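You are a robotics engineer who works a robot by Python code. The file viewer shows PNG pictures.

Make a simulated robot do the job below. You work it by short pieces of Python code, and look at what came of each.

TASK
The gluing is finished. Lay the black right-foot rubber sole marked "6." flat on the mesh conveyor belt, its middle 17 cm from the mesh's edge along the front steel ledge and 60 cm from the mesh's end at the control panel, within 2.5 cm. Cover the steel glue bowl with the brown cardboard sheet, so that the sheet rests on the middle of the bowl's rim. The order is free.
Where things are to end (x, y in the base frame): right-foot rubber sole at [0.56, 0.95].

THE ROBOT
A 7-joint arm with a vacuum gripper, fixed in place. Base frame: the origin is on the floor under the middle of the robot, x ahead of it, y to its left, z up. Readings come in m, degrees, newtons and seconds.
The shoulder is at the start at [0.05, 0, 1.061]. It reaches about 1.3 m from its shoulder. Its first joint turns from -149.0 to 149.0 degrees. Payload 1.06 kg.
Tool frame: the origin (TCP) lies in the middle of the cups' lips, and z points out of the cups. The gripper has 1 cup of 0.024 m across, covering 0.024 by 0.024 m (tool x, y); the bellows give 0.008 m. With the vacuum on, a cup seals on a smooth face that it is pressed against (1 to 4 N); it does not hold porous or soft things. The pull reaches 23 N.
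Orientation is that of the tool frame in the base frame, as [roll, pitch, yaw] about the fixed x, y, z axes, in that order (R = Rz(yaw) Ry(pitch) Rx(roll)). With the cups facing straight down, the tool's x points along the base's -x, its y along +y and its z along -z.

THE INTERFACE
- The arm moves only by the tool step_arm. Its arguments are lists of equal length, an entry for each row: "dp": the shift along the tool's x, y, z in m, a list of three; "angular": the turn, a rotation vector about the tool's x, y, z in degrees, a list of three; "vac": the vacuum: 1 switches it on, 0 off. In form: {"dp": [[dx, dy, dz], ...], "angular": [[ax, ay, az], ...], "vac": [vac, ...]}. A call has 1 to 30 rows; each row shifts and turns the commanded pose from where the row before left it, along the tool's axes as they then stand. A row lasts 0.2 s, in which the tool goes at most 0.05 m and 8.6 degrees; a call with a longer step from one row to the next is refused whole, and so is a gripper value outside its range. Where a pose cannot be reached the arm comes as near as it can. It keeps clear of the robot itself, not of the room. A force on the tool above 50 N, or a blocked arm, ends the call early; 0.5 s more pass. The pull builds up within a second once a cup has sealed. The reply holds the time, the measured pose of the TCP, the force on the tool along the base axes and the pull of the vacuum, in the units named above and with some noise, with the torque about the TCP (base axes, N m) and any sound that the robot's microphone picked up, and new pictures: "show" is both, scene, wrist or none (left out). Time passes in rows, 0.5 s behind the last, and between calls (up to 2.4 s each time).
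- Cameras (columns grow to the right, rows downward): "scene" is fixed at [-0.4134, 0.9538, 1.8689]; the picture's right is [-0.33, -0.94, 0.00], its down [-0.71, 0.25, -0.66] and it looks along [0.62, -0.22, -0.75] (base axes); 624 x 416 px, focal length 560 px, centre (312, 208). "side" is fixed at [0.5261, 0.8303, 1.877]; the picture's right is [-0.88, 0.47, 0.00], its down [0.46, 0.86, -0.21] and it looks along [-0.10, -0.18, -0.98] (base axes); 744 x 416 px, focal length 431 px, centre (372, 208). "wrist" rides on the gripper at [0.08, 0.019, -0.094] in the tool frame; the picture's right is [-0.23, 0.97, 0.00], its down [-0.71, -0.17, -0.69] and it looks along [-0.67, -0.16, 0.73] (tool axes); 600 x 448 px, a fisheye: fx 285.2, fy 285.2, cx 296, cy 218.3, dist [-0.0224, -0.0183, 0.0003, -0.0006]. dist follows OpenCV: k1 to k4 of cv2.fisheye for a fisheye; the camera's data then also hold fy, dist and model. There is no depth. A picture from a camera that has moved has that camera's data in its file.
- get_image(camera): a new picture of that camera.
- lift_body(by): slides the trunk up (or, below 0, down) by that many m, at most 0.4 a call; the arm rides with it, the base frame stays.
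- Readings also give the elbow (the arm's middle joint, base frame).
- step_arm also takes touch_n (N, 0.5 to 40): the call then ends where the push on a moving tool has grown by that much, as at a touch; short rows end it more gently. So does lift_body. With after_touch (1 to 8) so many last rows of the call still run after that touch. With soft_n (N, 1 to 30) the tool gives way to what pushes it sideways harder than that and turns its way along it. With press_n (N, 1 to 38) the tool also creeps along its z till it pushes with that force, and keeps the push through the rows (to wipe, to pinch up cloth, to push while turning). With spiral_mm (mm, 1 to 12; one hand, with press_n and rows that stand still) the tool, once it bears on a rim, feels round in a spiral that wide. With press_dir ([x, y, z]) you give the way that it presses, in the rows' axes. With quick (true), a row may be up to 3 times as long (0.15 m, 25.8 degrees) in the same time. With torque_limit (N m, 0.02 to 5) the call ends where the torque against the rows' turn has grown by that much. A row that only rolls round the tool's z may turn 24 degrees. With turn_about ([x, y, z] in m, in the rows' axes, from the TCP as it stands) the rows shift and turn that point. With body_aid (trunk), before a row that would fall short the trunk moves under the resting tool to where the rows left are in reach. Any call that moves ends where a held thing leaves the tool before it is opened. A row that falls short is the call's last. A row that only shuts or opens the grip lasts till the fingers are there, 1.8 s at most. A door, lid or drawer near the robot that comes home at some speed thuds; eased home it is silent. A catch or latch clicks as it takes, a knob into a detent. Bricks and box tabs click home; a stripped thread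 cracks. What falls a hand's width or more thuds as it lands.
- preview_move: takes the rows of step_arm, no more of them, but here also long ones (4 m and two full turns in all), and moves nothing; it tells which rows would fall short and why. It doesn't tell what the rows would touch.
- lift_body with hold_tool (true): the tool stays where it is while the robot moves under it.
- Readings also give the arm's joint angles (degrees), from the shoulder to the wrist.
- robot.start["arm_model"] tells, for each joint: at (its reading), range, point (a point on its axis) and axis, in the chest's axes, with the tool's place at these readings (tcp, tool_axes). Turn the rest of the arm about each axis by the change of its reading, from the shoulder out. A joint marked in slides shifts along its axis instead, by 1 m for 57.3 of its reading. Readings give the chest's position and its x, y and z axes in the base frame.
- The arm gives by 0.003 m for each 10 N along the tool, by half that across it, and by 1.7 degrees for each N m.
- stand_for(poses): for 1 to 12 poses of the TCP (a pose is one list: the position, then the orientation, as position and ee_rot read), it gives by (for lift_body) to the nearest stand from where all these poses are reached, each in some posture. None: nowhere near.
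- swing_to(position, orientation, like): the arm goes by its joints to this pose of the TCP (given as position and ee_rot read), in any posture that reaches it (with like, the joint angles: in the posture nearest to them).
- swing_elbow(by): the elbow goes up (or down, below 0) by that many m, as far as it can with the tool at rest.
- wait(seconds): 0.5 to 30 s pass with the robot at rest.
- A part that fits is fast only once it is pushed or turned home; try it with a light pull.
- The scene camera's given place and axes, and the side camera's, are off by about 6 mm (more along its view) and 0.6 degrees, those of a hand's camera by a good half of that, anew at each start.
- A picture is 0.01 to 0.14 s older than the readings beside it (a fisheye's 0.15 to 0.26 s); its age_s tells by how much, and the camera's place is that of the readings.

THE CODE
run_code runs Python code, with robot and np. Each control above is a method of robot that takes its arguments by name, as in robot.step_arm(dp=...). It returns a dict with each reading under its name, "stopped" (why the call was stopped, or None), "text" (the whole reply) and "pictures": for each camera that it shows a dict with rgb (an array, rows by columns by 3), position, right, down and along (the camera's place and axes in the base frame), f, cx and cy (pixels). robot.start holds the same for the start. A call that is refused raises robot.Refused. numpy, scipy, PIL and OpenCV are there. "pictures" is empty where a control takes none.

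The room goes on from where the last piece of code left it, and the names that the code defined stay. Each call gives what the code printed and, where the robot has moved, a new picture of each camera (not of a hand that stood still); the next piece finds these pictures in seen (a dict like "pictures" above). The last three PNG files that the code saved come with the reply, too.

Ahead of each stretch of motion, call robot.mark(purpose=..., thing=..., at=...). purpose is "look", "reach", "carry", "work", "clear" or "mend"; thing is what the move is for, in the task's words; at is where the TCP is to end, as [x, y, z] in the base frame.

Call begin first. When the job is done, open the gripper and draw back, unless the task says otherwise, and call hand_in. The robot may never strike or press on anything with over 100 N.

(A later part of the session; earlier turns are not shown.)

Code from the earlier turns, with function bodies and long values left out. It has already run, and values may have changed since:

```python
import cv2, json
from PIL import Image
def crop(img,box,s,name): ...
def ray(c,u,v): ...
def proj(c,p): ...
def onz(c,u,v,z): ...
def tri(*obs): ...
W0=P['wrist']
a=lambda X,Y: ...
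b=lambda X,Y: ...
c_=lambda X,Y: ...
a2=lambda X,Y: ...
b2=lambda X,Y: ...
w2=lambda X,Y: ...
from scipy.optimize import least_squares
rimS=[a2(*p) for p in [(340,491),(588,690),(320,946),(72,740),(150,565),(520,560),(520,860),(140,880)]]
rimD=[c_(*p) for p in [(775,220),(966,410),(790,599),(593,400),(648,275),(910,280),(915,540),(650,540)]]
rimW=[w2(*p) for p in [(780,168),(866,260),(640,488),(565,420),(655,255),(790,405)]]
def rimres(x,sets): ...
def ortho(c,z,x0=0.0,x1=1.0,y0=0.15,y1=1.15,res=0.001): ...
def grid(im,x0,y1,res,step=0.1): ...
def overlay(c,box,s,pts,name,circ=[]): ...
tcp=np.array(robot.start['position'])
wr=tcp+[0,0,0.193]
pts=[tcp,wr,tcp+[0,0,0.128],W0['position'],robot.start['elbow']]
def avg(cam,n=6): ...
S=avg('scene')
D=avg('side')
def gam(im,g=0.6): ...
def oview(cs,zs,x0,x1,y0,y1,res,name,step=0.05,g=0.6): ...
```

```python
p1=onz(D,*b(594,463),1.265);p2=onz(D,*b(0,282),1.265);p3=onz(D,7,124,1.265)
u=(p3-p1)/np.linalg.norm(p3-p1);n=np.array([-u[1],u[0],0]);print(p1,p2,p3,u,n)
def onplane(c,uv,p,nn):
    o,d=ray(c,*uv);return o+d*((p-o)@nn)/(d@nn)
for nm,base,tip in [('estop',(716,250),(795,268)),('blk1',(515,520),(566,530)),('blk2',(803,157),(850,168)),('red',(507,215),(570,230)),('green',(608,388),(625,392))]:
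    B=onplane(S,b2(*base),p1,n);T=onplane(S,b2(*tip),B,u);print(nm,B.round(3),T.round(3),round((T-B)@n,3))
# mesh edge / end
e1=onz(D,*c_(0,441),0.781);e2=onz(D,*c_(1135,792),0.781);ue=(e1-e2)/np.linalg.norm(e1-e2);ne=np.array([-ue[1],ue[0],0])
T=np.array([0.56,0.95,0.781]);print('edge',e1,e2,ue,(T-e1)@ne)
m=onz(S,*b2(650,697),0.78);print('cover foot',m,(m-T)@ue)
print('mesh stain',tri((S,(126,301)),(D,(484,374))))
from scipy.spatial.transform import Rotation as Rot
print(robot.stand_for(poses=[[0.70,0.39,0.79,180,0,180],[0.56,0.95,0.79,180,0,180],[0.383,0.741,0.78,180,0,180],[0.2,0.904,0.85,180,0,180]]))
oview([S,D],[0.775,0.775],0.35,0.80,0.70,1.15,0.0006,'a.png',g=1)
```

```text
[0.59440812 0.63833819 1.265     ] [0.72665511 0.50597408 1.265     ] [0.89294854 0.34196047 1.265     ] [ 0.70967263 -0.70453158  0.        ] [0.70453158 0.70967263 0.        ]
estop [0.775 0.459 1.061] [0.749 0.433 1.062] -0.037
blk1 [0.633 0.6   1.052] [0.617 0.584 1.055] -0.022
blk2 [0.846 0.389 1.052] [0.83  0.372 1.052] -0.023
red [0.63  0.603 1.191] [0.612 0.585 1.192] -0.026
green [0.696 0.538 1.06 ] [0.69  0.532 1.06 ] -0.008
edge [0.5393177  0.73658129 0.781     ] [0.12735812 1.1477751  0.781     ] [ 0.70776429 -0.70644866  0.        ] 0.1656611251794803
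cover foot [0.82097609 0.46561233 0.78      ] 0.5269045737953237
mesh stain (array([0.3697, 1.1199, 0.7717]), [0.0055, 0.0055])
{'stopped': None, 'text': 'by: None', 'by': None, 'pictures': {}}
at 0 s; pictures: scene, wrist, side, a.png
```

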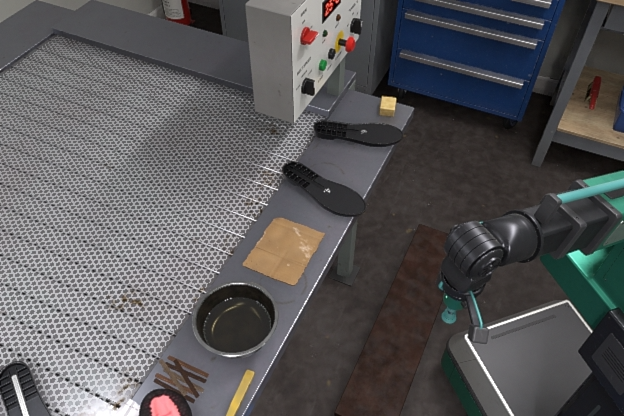

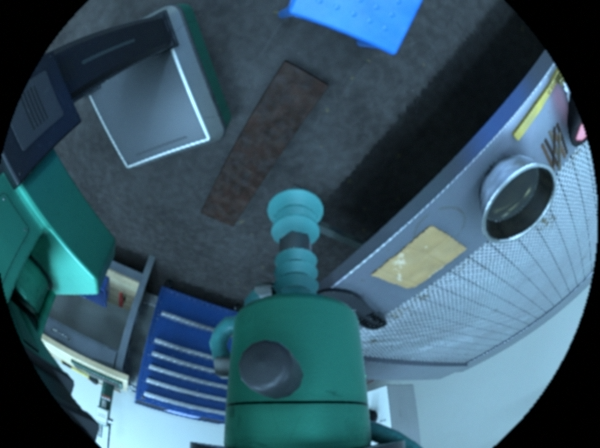

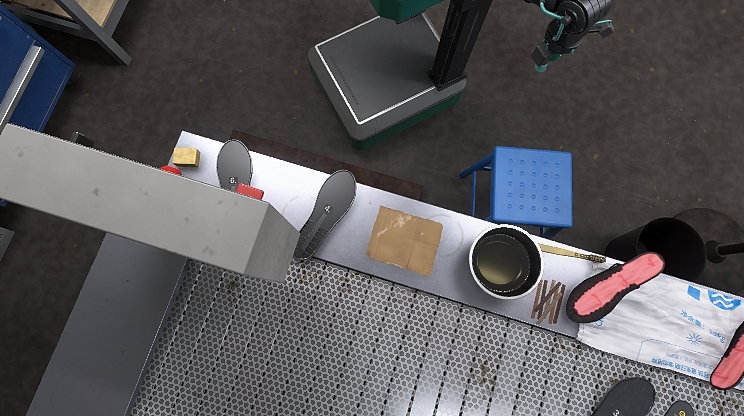

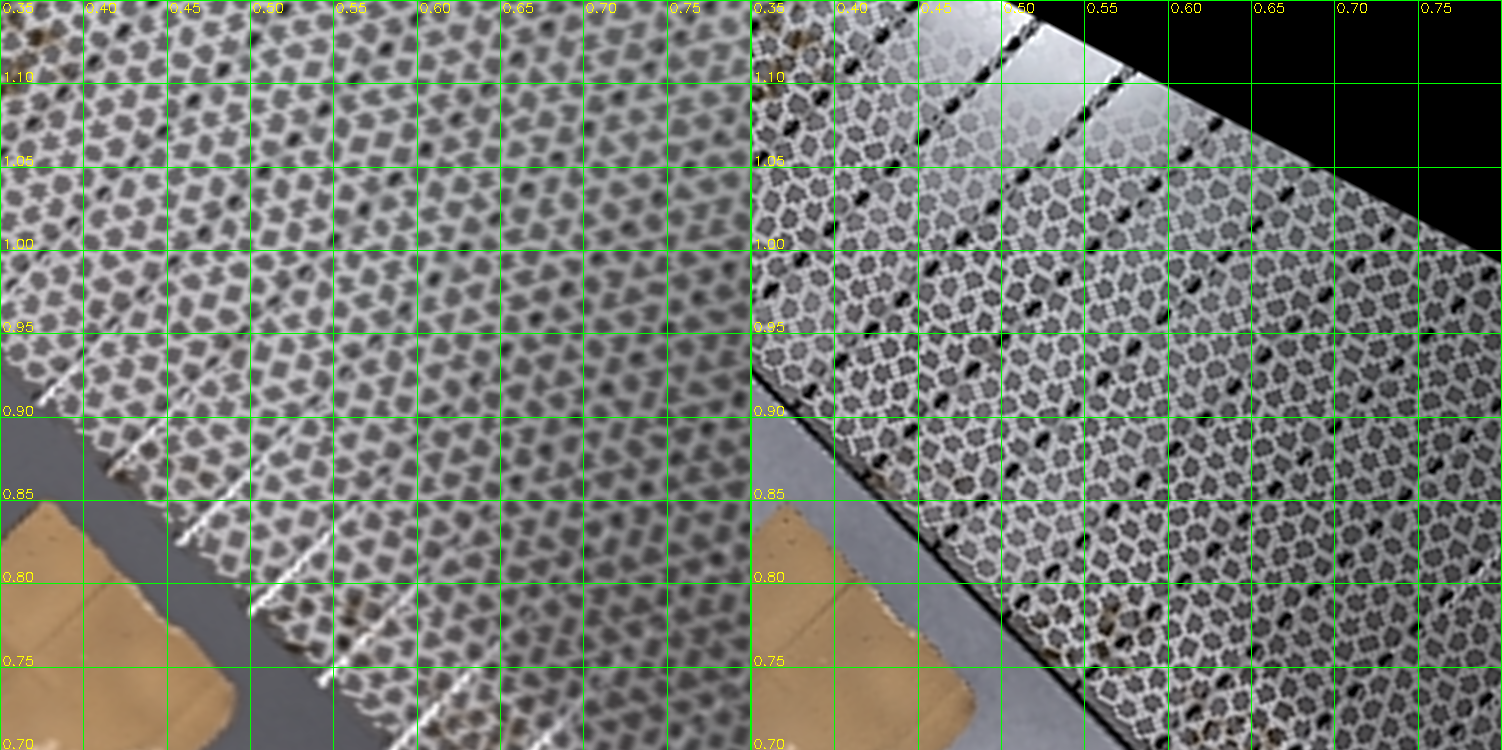

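```python
for p in [[0.70,0.39,0.79,180,0,180],[0.56,0.95,0.79,180,0,180],[0.553,0.936,0.79,180,0,180],[0.548,0.925,0.79,180,0,180],[0.54,0.91,0.79,180,0,180],[0.383,0.741,0.78,180,0,180],[0.2,0.904,0.85,180,0,180]]:
    print(p,robot.stand_for(poses=[p])['text'])
R0=Rot.from_euler('xyz',[180,0,180],degrees=True)
for t in [[0.70,0.39,0.79],[0.56,0.95,0.79],[0.553,0.936,0.79],[0.553,0.936,0.85]]:
    d=R0.inv().apply(np.array(t)-tcp)
    print(t,robot.preview_move(dp=[d.tolist()],angular=[[0,0,0]],vac=[0])['text'])
```

```text
[0.7, 0.39, 0.79, 180, 0, 180] by: 0.0
[0.56, 0.95, 0.79, 180, 0, 180] by: None
[0.553, 0.936, 0.79, 180, 0, 180] by: None
[0.548, 0.925, 0.79, 180, 0, 180] by: None
[0.54, 0.91, 0.79, 180, 0, 180] by: 0.0
[0.383, 0.741, 0.78, 180, 0, 180] by: 0.0
[0.2, 0.904, 0.85, 180, 0, 180] by: 0.0
[0.7, 0.39, 0.79] every row is in reach
[0.56, 0.95, 0.79] every row is in reach
[0.553, 0.936, 0.79] every row is in reach
[0.553, 0.936, 0.85] every row is in reach
at 0 s; pictures: scene, wrist, side
```

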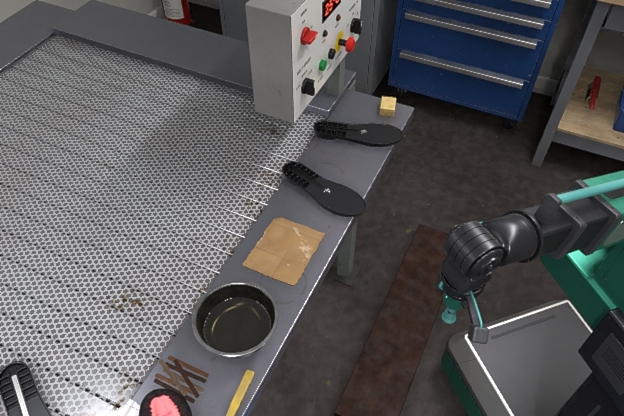

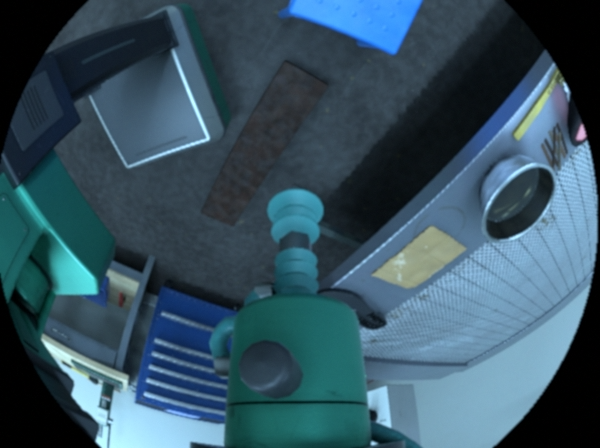

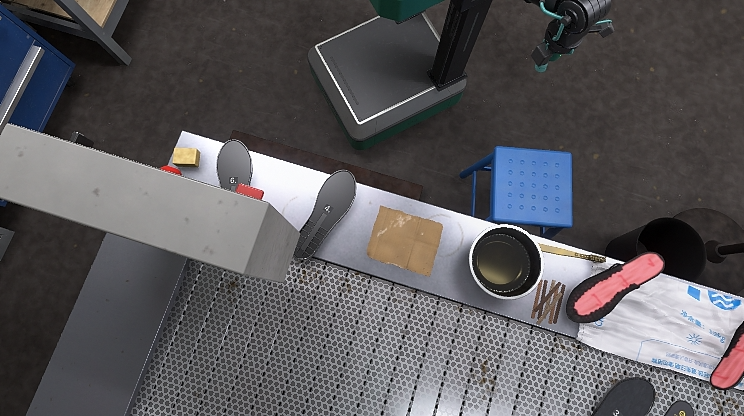

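```python
from scipy.interpolate import splprep, splev
state={'p':np.array(robot.start['position']),'R':R0}
def bez(ctrl,N=400):
    from math import comb
    ctrl=np.array(ctrl,float);k=len(ctrl)-1;t=np.linspace(0,1,N)[:,None]
    return sum(comb(k,i)*t**i*(1-t)**(k-i)*ctrl[i] for i in range(k+1))
def sample(curve,vmax=0.045,ramp=3):
    s=np.r_[0,np.cumsum(np.linalg.norm(np.diff(curve,axis=0),axis=1))];L=s[-1]
    for N in range(2,200):
        w=np.array([min(1,(i+1)/(ramp+1),(N-i)/(ramp+1)) for i in range(N)])
        if w.sum()*vmax>=L:break
    f=np.cumsum(w)/w.sum()
    return np.stack([np.interp(f*L,s,curve[:,j]) for j in range(3)],1),f
def rows(pts,yaws=None,vac=0):
    p=state['p'].copy();R=state['R'];dp=[];an=[];y0=0
    for i,q in enumerate(pts):
        dp.append(R.inv().apply(q-p).tolist());p=np.array(q)
        y=0 if yaws is None else yaws[i]
        Rn=Rot.from_euler('z',y-y0,degrees=True)*R;y0=y
        an.append((R.inv()*Rn).as_rotvec(degrees=True).tolist());R=Rn
    return dict(dp=dp,angular=an,vac=[vac]*len(dp) if np.isscalar(vac) else list(vac)),p,R
def go(pts,yaws=None,vac=0,**kw):
    A,p,R=rows(pts,yaws,vac)
    r=robot.step_arm(**A,**kw);print(r['text'])
    state['p']=p if not r['stopped'] else np.array(r['position']);state['R']=R
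    return r
def cardc(c,z,box=(0.25,0.52,0.60,0.88)):
    im=ortho(c,z,*box,0.0005).astype(int)
    m=((im[...,0]-im[...,2]>20)&(im[...,0]>100)).astype('u1')
    m=cv2.morphologyEx(m,cv2.MORPH_OPEN,np.ones((7,7)))
    cs,_=cv2.findContours(m,cv2.RETR_EXTERNAL,cv2.CHAIN_APPROX_NONE);k=cv2.convexHull(max(cs,key=cv2.contourArea))
    M=cv2.moments(k);rc=cv2.minAreaRect(k)
    f=lambda X,Y:np.round([box[0]+X*.0005,box[3]-Y*.0005],4)
    return f(M['m10']/M['m00'],M['m01']/M['m00']),f(*rc[0]),np.round(np.array(rc[1])*.0005,4),round(rc[2],1)
print(cardc(S,0.783),cardc(D,0.783))
G=np.array([0.383,0.742,0.825])
pts,f=sample(bez([state['p'],[0.2,0.667,0.98],G+[0,0,0.11],G]))
print(len(pts))
robot.mark(purpose='reach',thing='brown cardboard sheet',at=[0.383,0.742,0.782])
r=go(pts)
```

```text
(array([0.3828, 0.7426]), array([0.3831, 0.7426]), array([0.1775, 0.1446]), 45.0) (array([0.3829, 0.7396]), array([0.3833, 0.7395]), array([0.1743, 0.1425]), 45.0)
15
clock: 3.5
position: [0.384, 0.7409, 0.8243]
ee_rot: [180.0, 0.0, -179.9]
ft_force: [-0.1, 0.9, 1.6]
torque: [0.0, -0.02, 0.01]
pull: 0.0
joint angles: [-65.8, 86.9, 9.6, 9.6, 0.0, -87.0, 65.7]
elbow: [0.3427, 0.651, 1.0242]
joints allow a turn about the tool's z of: [100.0, -230.0]
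trunk travel left (down, up): [-0.556, 0.154]
chest position: [0.0003, 0.0002, 1.0608]
chest axes: [[1.0, 0.0, 0.0], [0.0, 1.0, -0.0002], [0.0, 0.0002, 1.0]]
at 4 s; pictures: scene, wrist, side
```

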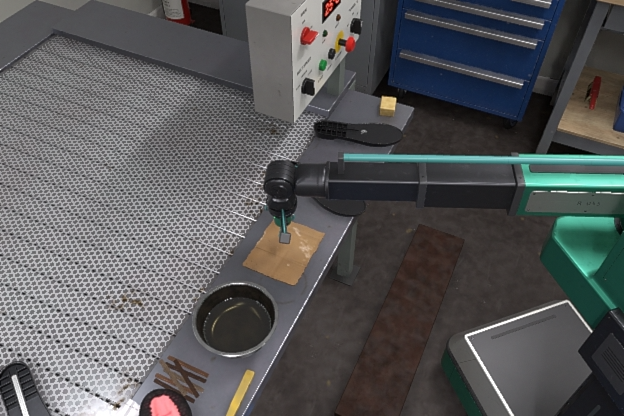

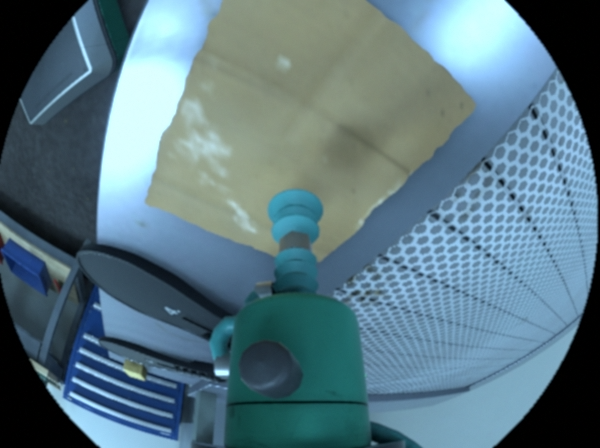

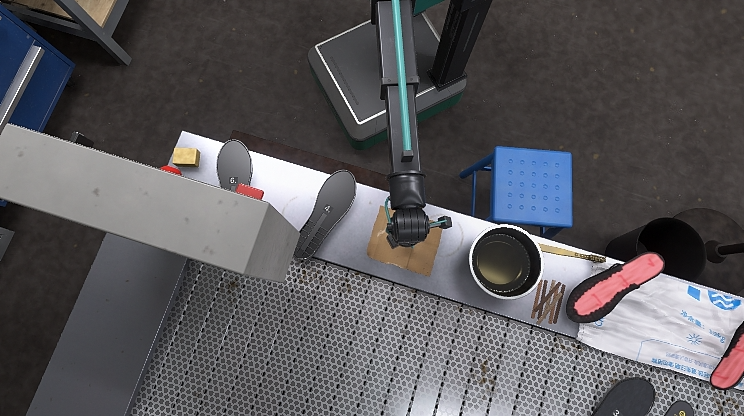

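```python
W1=seen['wrist']
oview([W1,D],[0.783,0.783],0.25,0.52,0.60,0.88,0.0004,'a.png',g=1)
print(tri((W1,(284.5,63.5)),(D,c_(361,269))),tri((W1,(284.5,63.5)),(W0,w2(344,508))),tri((W1,(145,203)),(D,c_(152,128))),tri((W1,(478,104)),(D,c_(400,483))))
overlay(W1,(230,150,360,300),6,[r['position']],'b.png')
overlay(W1,(60,230,260,400),5,[[0.7042,0.3969,0.7952],[0.5208,0.5791,0.7948]],'c.png')
```

```text
(array([0.3332, 0.746 , 0.7691]), [0.0014, 0.0014]) (array([0.3318, 0.7473, 0.7788]), [0.001, 0.001]) (array([0.3938, 0.6283, 0.7771]), [0.0012, 0.0012]) (array([0.3692, 0.8512, 0.7801]), [0.0025, 0.0025])
at 4 s; pictures: a.png, b.png, c.png
```

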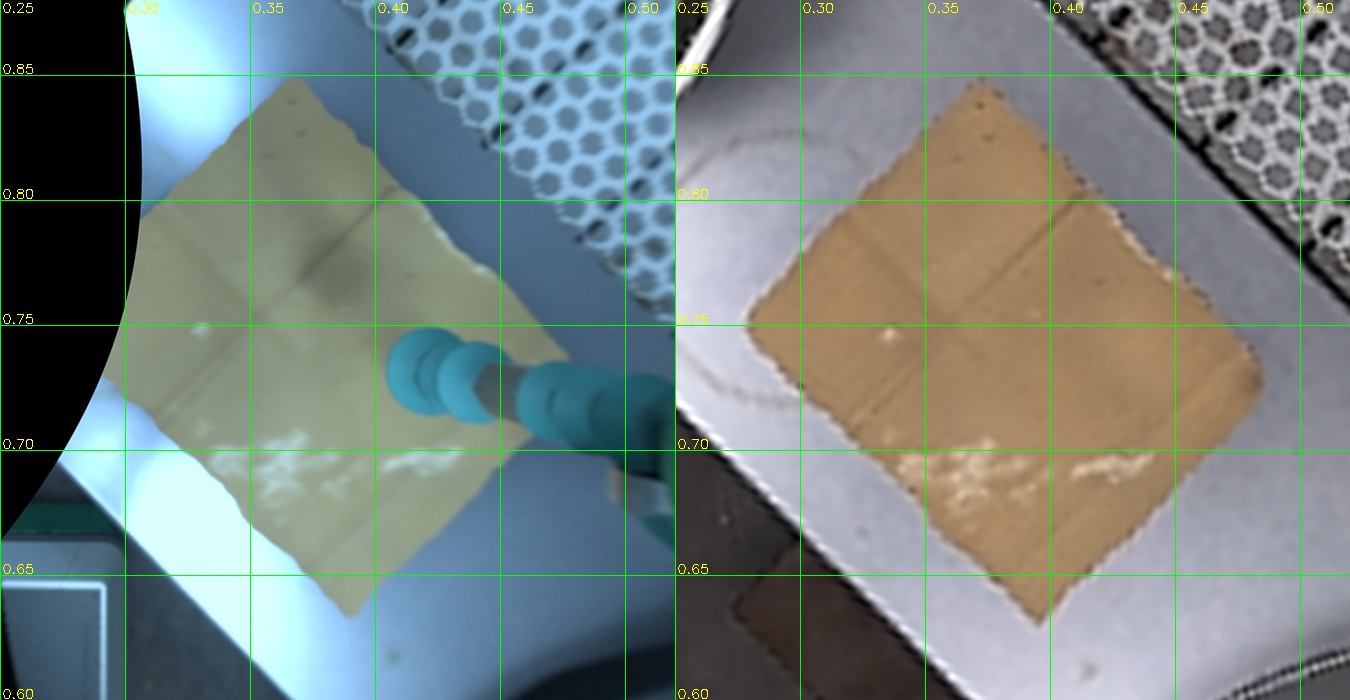

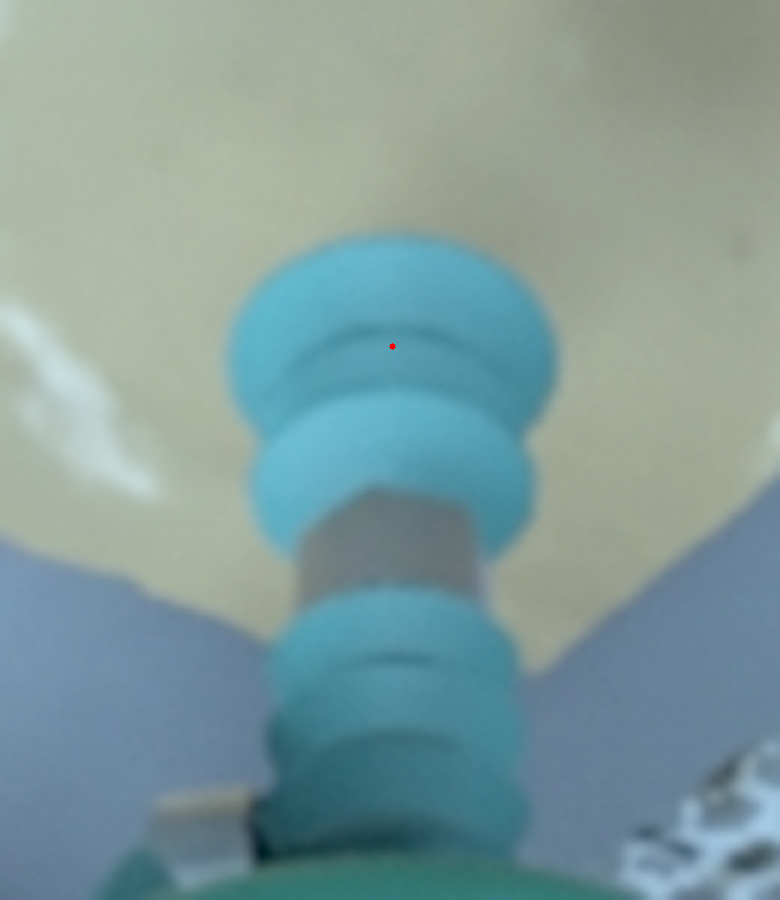

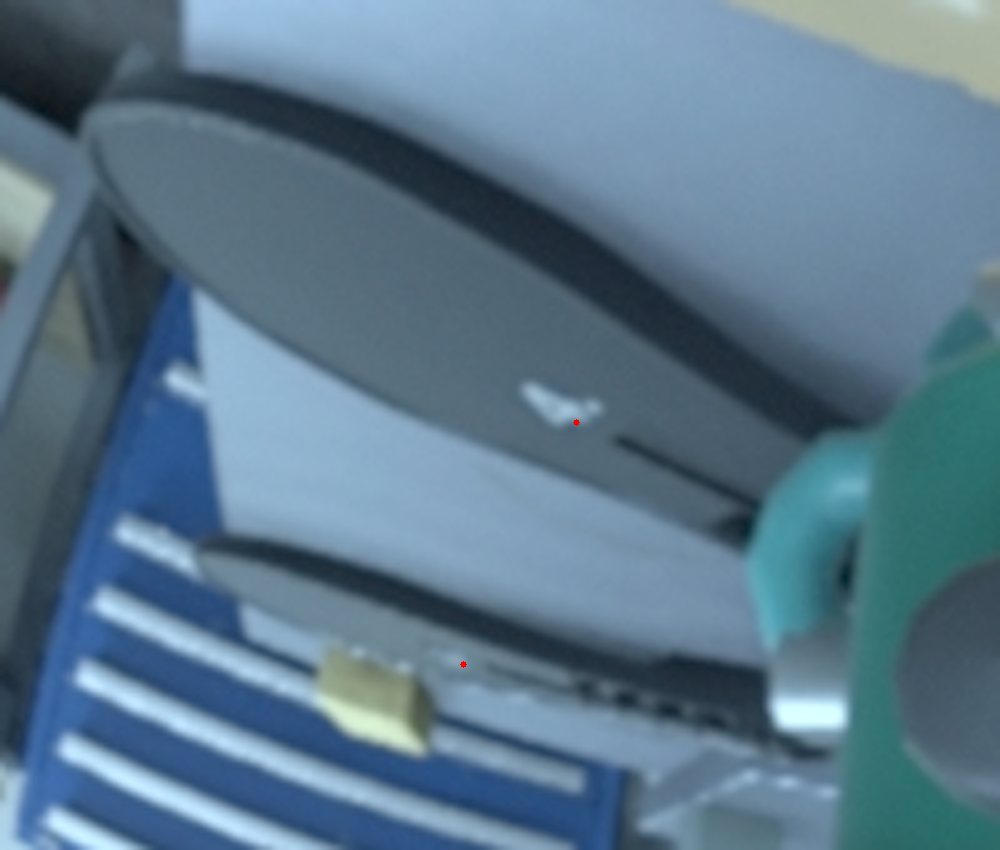

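```python
pts=[np.array([0.3805,0.742,0.812]),np.array([0.3795,0.742,0.80])]+[np.array([0.3795,0.742,z]) for z in np.arange(0.796,0.7675,-0.003)]
r=go(pts,vac=[0,0]+[1]*(len(pts)-2),touch_n=3)
```

```text
clock: 6.5
position: [0.3792, 0.7406, 0.784]
ee_rot: [180.0, 0.0, 180.0]
ft_force: [0.2, -0.6, 0.3]
torque: [-0.02, -0.03, -0.01]
pull: 22.5
joint angles: [-66.0, 84.0, 9.6, 9.6, 0.0, -84.1, 66.0]
elbow: [0.3373, 0.6503, 0.9879]
joints allow a turn about the tool's z of: [100.0, -230.0]
trunk travel left (down, up): [-0.556, 0.154]
chest position: [0.0002, -0.0, 1.0607]
chest axes: [[1.0, 0.0, 0.0001], [0.0, 1.0, 0.0], [-0.0001, 0.0, 1.0]]
stopped in row 10: the force on the tool changed by as much as was asked; the commanded pose now lies on the row's line, as far along as the tool got
at 7 s; pictures: scene, wrist, side
```

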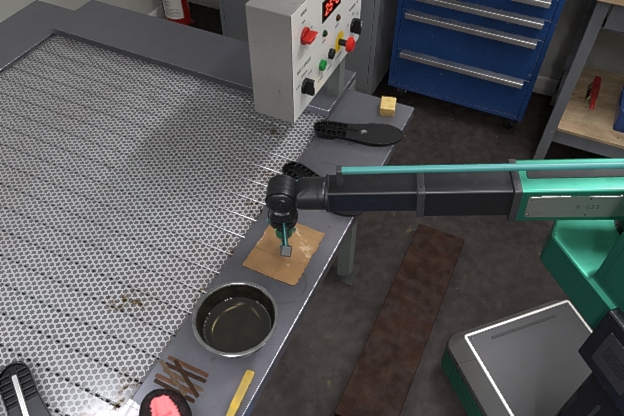

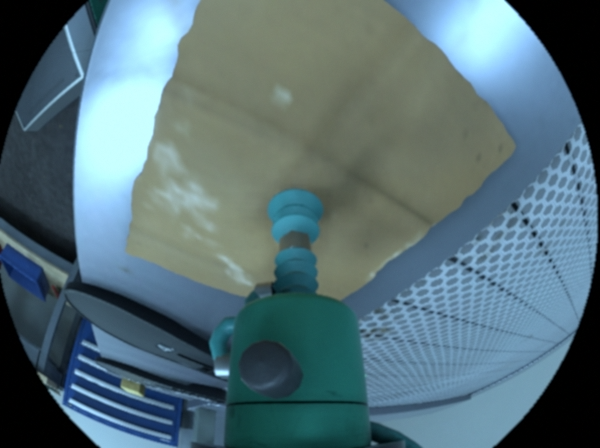

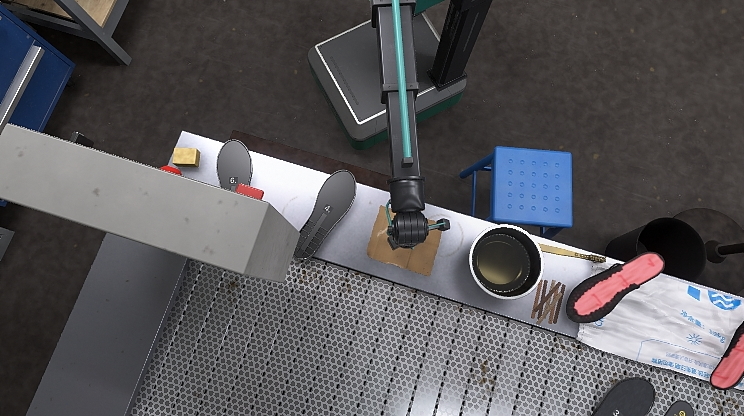

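```python
state['p']=np.array([0.3795,0.742,0.784])
W2=seen['wrist']
ims=[]
for c in (S,D,W0):
    im=ortho(c,0.844,0.09,0.31,0.79,1.01,0.0004).copy()
    for rr in (0.0885,0.081):cv2.circle(im,(int((0.2015-0.09)/0.0004),int((1.01-0.904)/0.0004)),int(rr/0.0004),(255,0,0),1)
    ims.append(grid(im,0.09,1.01,0.0004,0.05))
Image.fromarray(np.hstack(ims)).save('a.png')
oview([W2,D],[0.784,0.784],0.25,0.52,0.60,0.88,0.0004,'b.png',g=1)
```

```text
at 7 s; pictures: a.png, b.png
```

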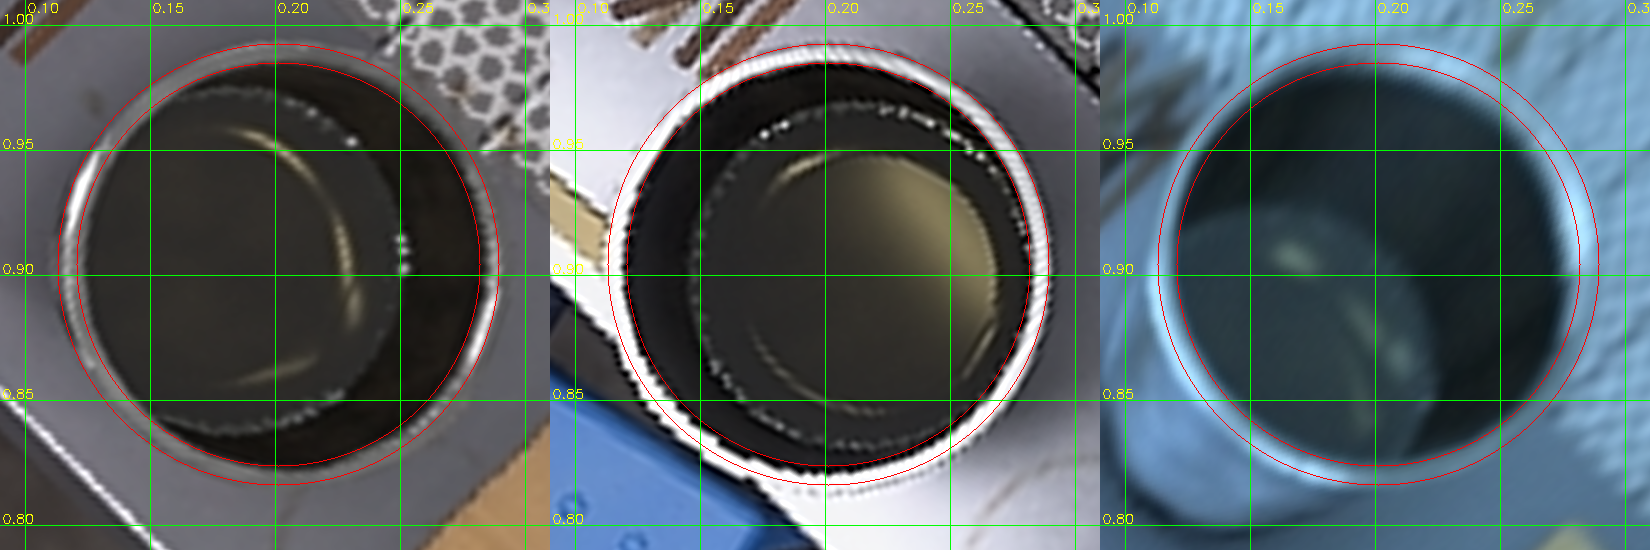

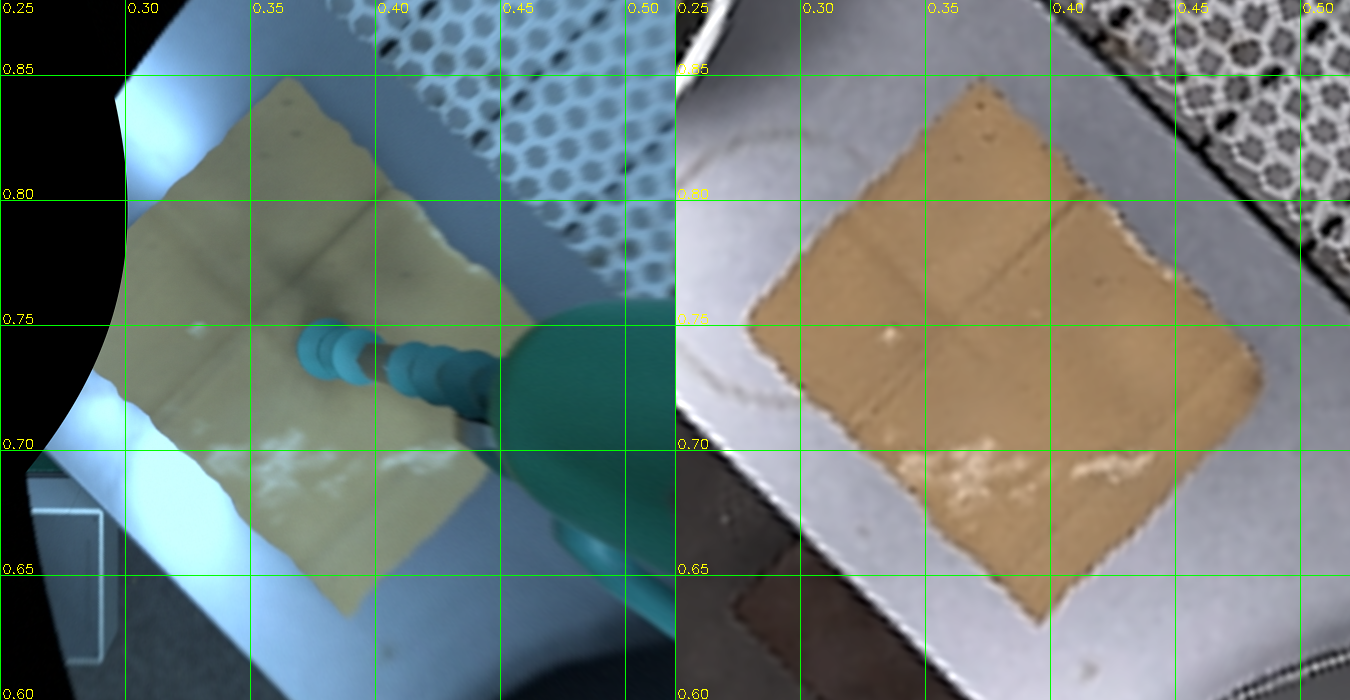

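```python
p0=state['p'];G=np.array([0.199,0.9045,0.872])
cv_=bez([p0,p0+[0,0,0.08],p0+[-0.01,0.01,0.15],G+[0,0,0.05],G])
pts,f=sample(cv_,0.035)
print([(round(np.linalg.norm((q-p0)[:2]),3),round(q[2],3)) for q in pts])
robot.mark(purpose='carry',thing='brown cardboard sheet',at=[0.199,0.9045,0.847])
r=go(pts,vac=1)
```

```text
[(np.float64(0.0), np.float64(0.792)), (np.float64(0.001), np.float64(0.809)), (np.float64(0.005), np.float64(0.833)), (np.float64(0.02), np.float64(0.863)), (np.float64(0.045), np.float64(0.885)), (np.float64(0.075), np.float64(0.898)), (np.float64(0.107), np.float64(0.906)), (np.float64(0.14), np.float64(0.908)), (np.float64(0.173), np.float64(0.907)), (np.float64(0.206), np.float64(0.9)), (np.float64(0.229), np.float64(0.891)), (np.float64(0.241), np.float64(0.88)), (np.float64(0.243), np.float64(0.872))]
clock: 9.6
position: [0.1991, 0.904, 0.873]
ee_rot: [180.0, 0.0, 180.0]
ft_force: [0.4, 0.3, -0.6]
torque: [-0.01, 0.02, -0.02]
pull: 22.9
joint angles: [-80.7, 90.3, 12.5, 12.5, 0.0, -90.3, 80.6]
elbow: [0.1818, 0.8037, 1.0643]
joints allow a turn about the tool's z of: [90.0, -250.0]
trunk travel left (down, up): [-0.556, 0.154]
chest position: [0.0002, 0.0001, 1.0608]
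chest axes: [[1.0, 0.0, 0.0001], [0.0, 1.0, -0.0001], [-0.0001, 0.0001, 1.0]]
at 10 s; pictures: scene, wrist, side
```

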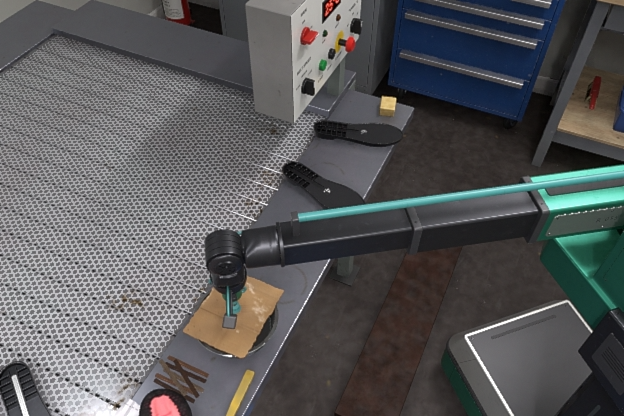

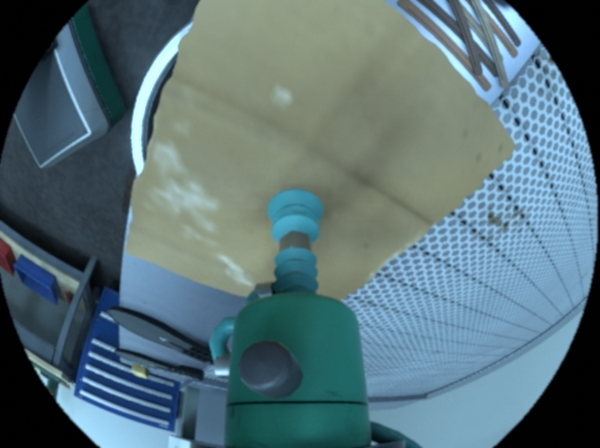

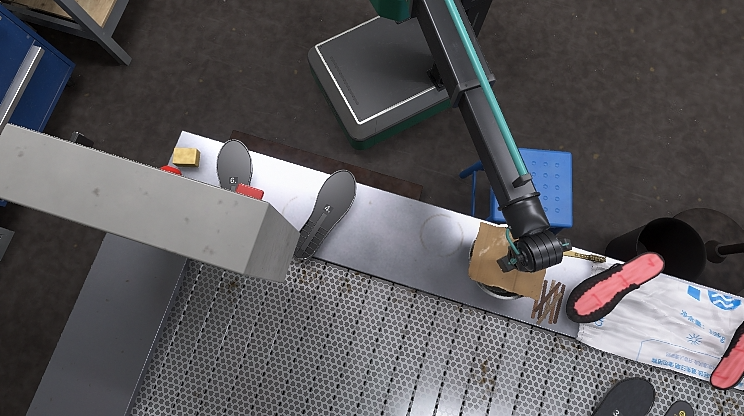

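```python
bx=(0.07,0.33,0.77,1.03)
ims=[]
for c,z in ((seen['scene'],0.873),(seen['side'],0.873),(seen['wrist'],0.844)):
    im=ortho(c,z,*bx,0.0005).copy()
    for rr in (0.0885,0.081):cv2.circle(im,(int((0.2015-bx[0])/0.0005),int((bx[3]-0.904)/0.0005)),int(rr/0.0005),(255,0,0),1)
    ims.append(grid(im,bx[0],bx[3],0.0005,0.05))
Image.fromarray(np.hstack(ims)).save('a.png')
print(cardc(seen['scene'],0.873,bx))
```

```text
(array([0.1955, 0.9042]), array([0.2015, 0.9036]), array([0.1761, 0.1434]), 44.6)
at 10 s; pictures: a.png
```

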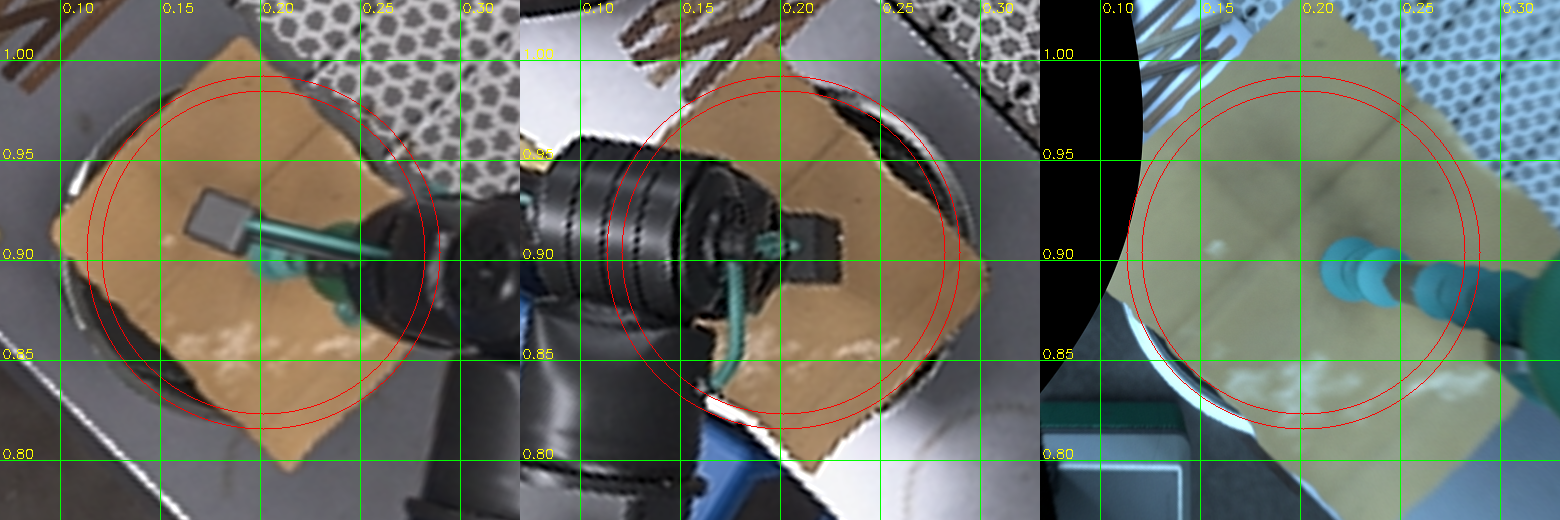

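```python
pts=[np.array([0.199,0.9045,z]) for z in [0.867,0.862,0.858,0.855]+list(np.arange(0.853,0.834,-0.002))]
r=go(pts,vac=1,touch_n=2)
```

```text
clock: 11.4
position: [0.1985, 0.9036, 0.8519]
ee_rot: [180.0, 0.0, 180.0]
ft_force: [0.0, 0.1, 0.1]
torque: [0.03, 0.05, -0.02]
pull: 22.9
joint angles: [-80.7, 89.0, 12.5, 12.5, 0.0, -89.1, 80.6]
elbow: [0.1821, 0.804, 1.05]
joints allow a turn about the tool's z of: [90.0, -250.0]
trunk travel left (down, up): [-0.556, 0.154]
chest position: [0.0002, -0.0, 1.0607]
chest axes: [[1.0, 0.0, 0.0001], [0.0, 1.0, 0.0], [-0.0001, 0.0, 1.0]]
stopped in row 7: the force on the tool changed by as much as was asked; the commanded pose now lies on the row's line, as far along as the tool got
at 11 s; pictures: scene, wrist, side
```

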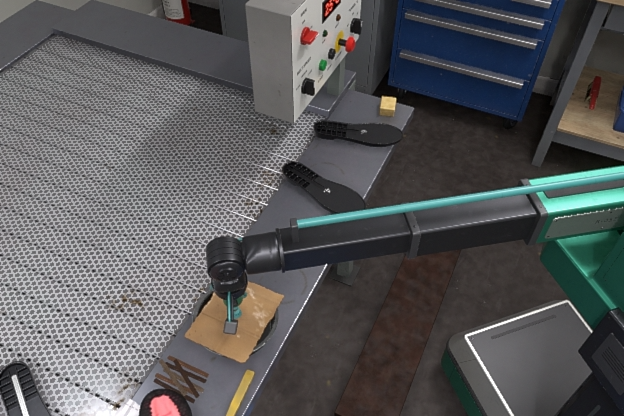

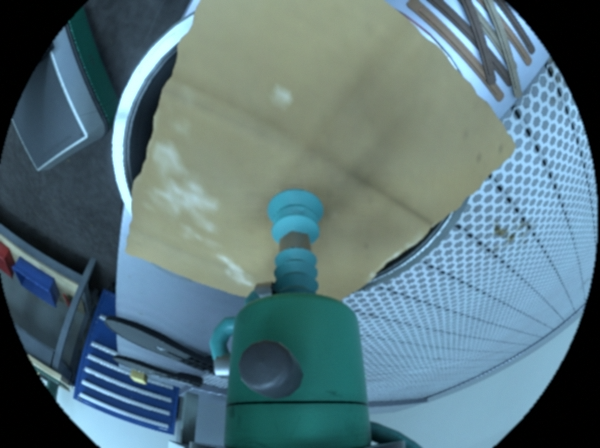

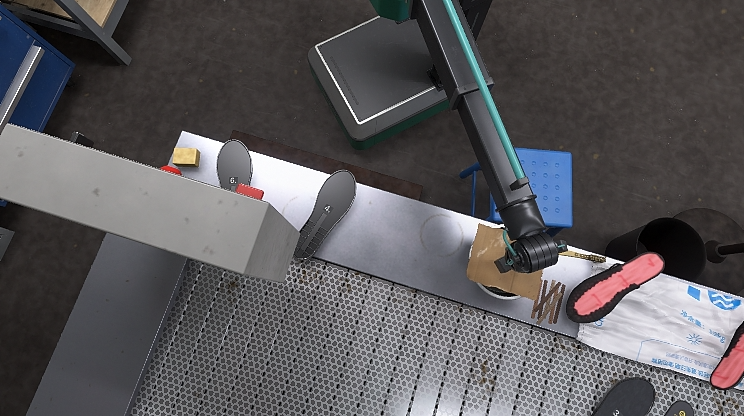

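```python
state['p']=np.array([0.199,0.9045,0.852])
W3=seen['wrist']
ims=[]
for z in (0.840,0.845,0.850):
    im=ortho(W3,z,*bx,0.0005).copy()
    for rr in (0.0895,0.0815):cv2.circle(im,(int((0.198-bx[0])/0.0005),int((bx[3]-0.904)/0.0005)),int(rr/0.0005),(255,0,0),1)
    ims.append(grid(im,bx[0],bx[3],0.0005,0.05))
Image.fromarray(np.hstack(ims)).save('a.png')
crop(W3['rgb'],(90,0,210,230),5,'b.png');crop(W3['rgb'],(360,180,490,300),8,'c.png')
```

```text
at 11 s; pictures: a.png, b.png, c.png
```

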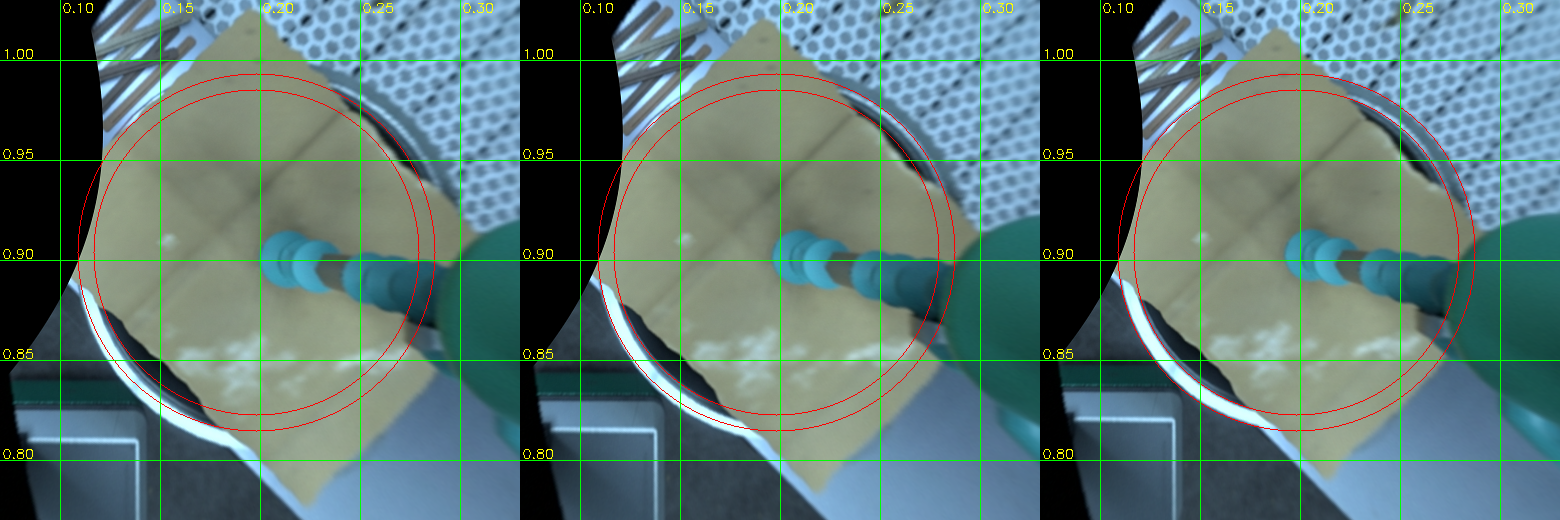

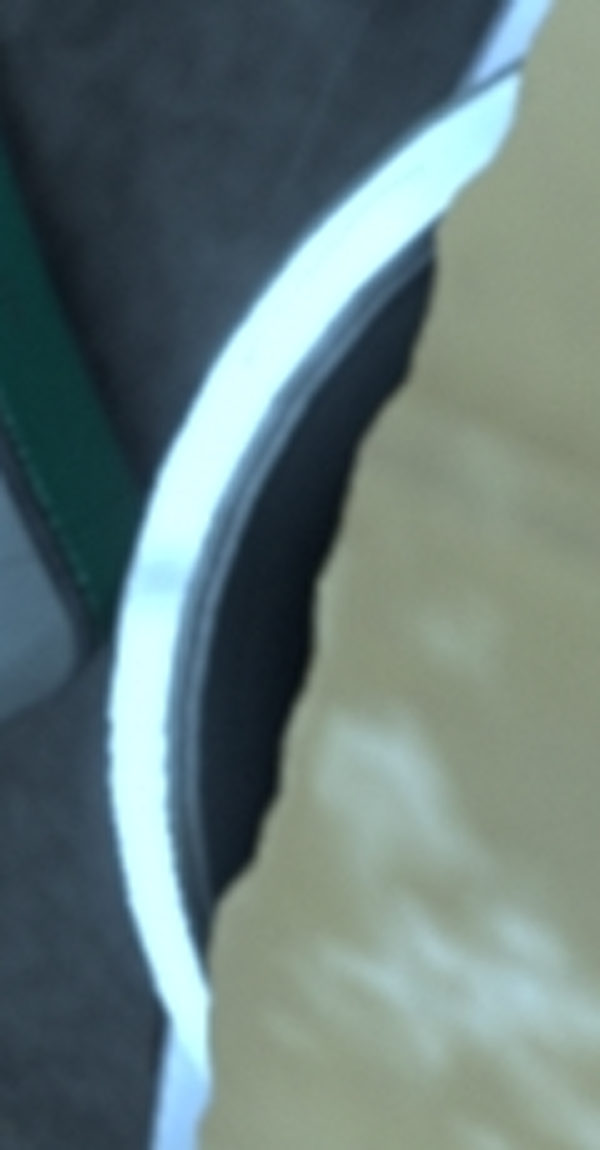

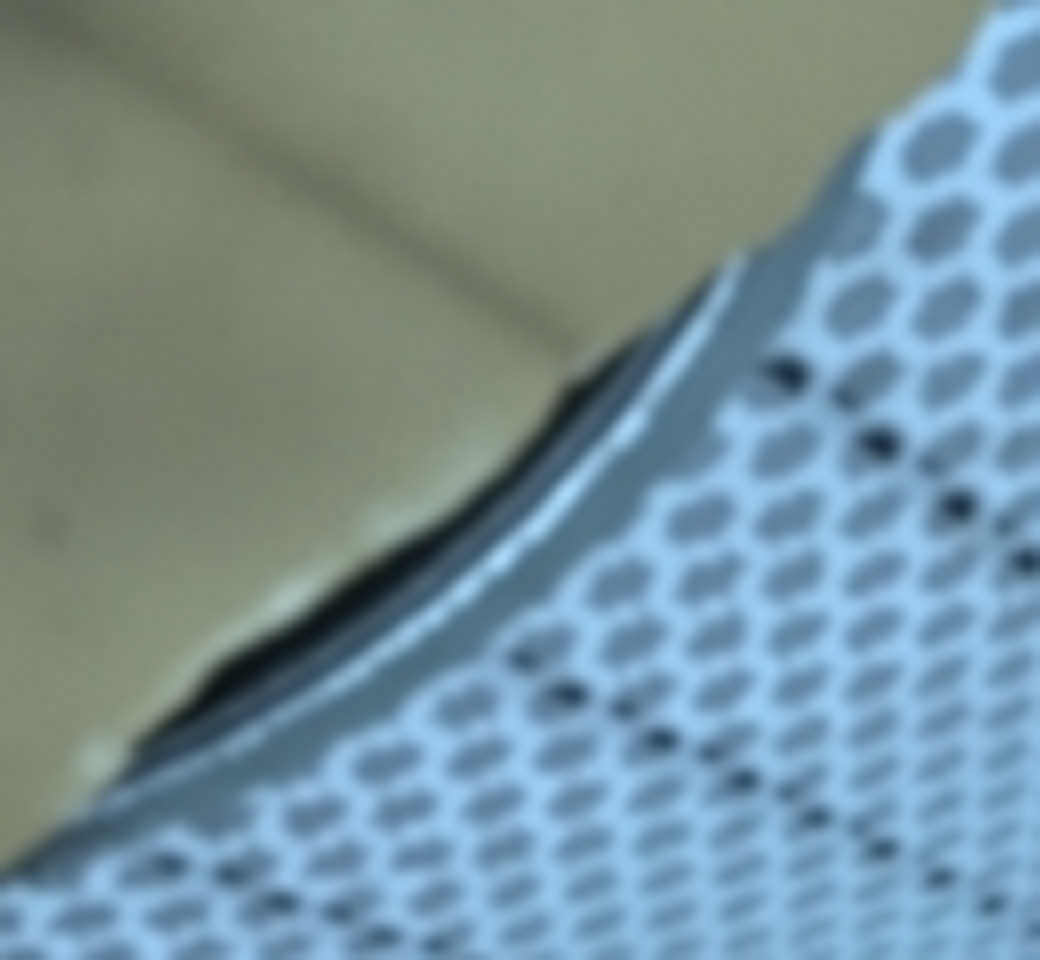

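```python
robot.mark(purpose='clear',thing='brown cardboard sheet',at=[0.199,0.9045,0.852])
r=go([state['p']]*2,vac=0)
if r['pull']<1:
    p0=state['p'];G=np.array([0.689,0.380,0.83])
    cv_=bez([p0,p0+[0,0,0.13],[0.40,0.60,0.93],[0.64,0.36,0.90],G])
    pts,f=sample(cv_,0.047)
    print([(round(q[0]+q[1],3),round(q[0],3),round(q[2],3)) for q in pts])
    robot.mark(purpose='reach',thing='right-foot rubber sole marked "6."',at=[0.70,0.393,0.795])
    r=go(pts,vac=0)
```

```text
clock: 12.4
position: [0.1985, 0.9037, 0.8517]
ee_rot: [-179.9, 0.0, 180.0]
ft_force: [-0.5, 0.9, -0.3]
mean force: [-0.09, -0.03, 0.36]
torque: [0.04, 0.01, 0.02]
pull: 0.1
joint angles: [-80.7, 89.0, 12.5, 12.5, 0.0, -89.1, 80.6]
elbow: [0.1821, 0.804, 1.05]
joints allow a turn about the tool's z of: [90.0, -250.0]
trunk travel left (down, up): [-0.556, 0.154]
chest position: [0.0002, 0.0002, 1.0608]
chest axes: [[1.0, 0.0, 0.0001], [0.0, 1.0, -0.0002], [-0.0001, 0.0002, 1.0]]
[(np.float64(1.103), np.float64(0.2), np.float64(0.863)), (np.float64(1.101), np.float64(0.205), np.float64(0.884)), (np.float64(1.094), np.float64(0.22), np.float64(0.905)), (np.float64(1.084), np.float64(0.245), np.float64(0.92)), (np.float64(1.074), np.float64(0.272), np.float64(0.927)), (np.float64(1.065), np.float64(0.3), np.float64(0.93)), (np.float64(1.057), np.float64(0.328), np.float64(0.931)), (np.float64(1.049), np.float64(0.356), np.float64(0.93)), (np.float64(1.042), np.float64(0.385), np.float64(0.928)), (np.float64(1.037), np.float64(0.415), np.float64(0.924)), (np.float64(1.032), np.float64(0.444), np.float64(0.92)), (np.float64(1.028), np.float64(0.475), np.float64(0.915)), (np.float64(1.026), np.float64(0.506), np.float64(0.908)), (np.float64(1.025), np.float64(0.537), np.float64(0.901)), (np.float64(1.026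), np.float64(0.57), np.float64(0.892)), (np.float64(1.03), np.float64(0.603), np.float64(0.881)), (np.float64(1.037), np.float64(0.637), np.float64(0.867)), (np.float64(1.048), np.float64(0.664), np.float64(0.852)), (np.float64(1.061), np.float64(0.682), np.float64(0.839)), (np.float64(1.069), np.float64(0.689), np.float64(0.83))]
clock: 16.8
position: [0.6905, 0.3808, 0.8312]
ee_rot: [-179.9, -0.1, 180.0]
ft_force: [0.2, 0.0, 0.7]
torque: [-0.03, 0.03, 0.02]
pull: 0.1
joint angles: [-30.7, 87.1, 7.6, 7.6, 0.0, -87.2, 30.7]
elbow: [0.6059, 0.3319, 1.028]
joints allow a turn about the tool's z of: [140.0, -200.0]
trunk travel left (down, up): [-0.556, 0.154]
chest position: [0.0003, 0.0002, 1.0608]
chest axes: [[1.0, 0.0, 0.0], [0.0, 1.0, -0.0002], [0.0, 0.0002, 1.0]]
at 17 s; pictures: scene, wrist, side
```

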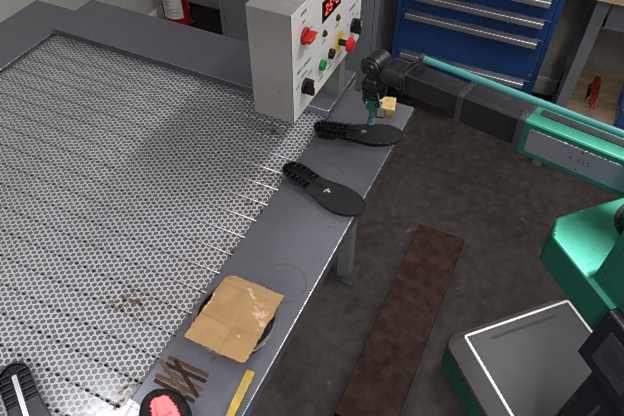

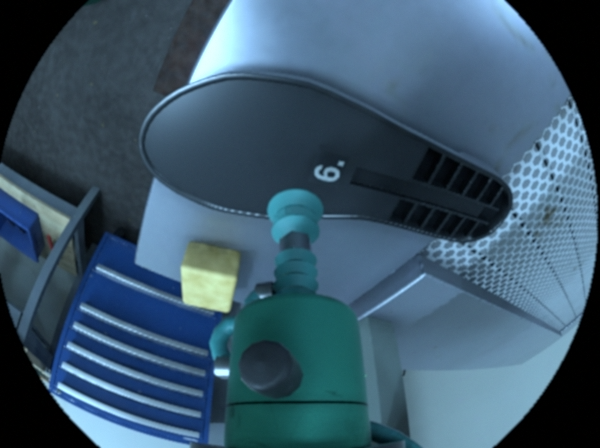

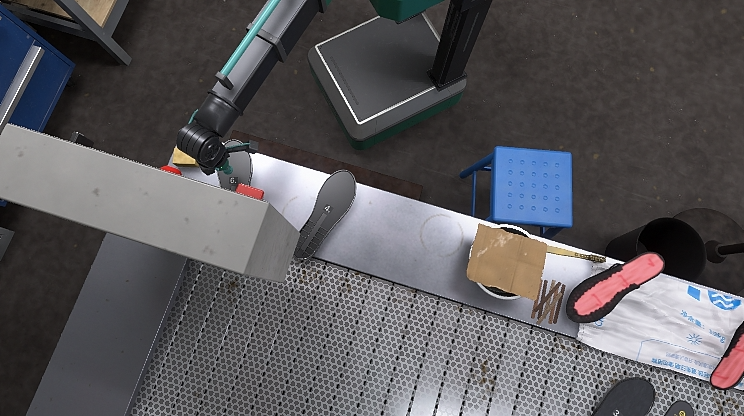

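```python
W4=seen['wrist']
print(tri((W4,(328,172)),(D,b(415,352))),tri((W4,(328,172)),(D,b(415,352)),(S,a(803,371))))
oview([W4,D],[0.797,0.797],0.58,0.86,0.24,0.58,0.0004,'a.png')
overlay(seen['side'],(140,90,290,220),7,[np.array(r['position'])+[0,0,0.193],r['position'],[0.749,0.433,1.062]],'b.png')
print(cardc(seen['scene'],0.852,bx))
```

```text
(array([0.7029, 0.395 , 0.7927]), [0.0026, 0.0026]) (array([0.7034, 0.3967, 0.7936]), [0.0027, 0.0035, 0.0032])
(array([0.2018, 0.904 ]), array([0.2026, 0.9042]), array([0.1773, 0.1451]), 44.1)
at 17 s; pictures: a.png, b.png
```

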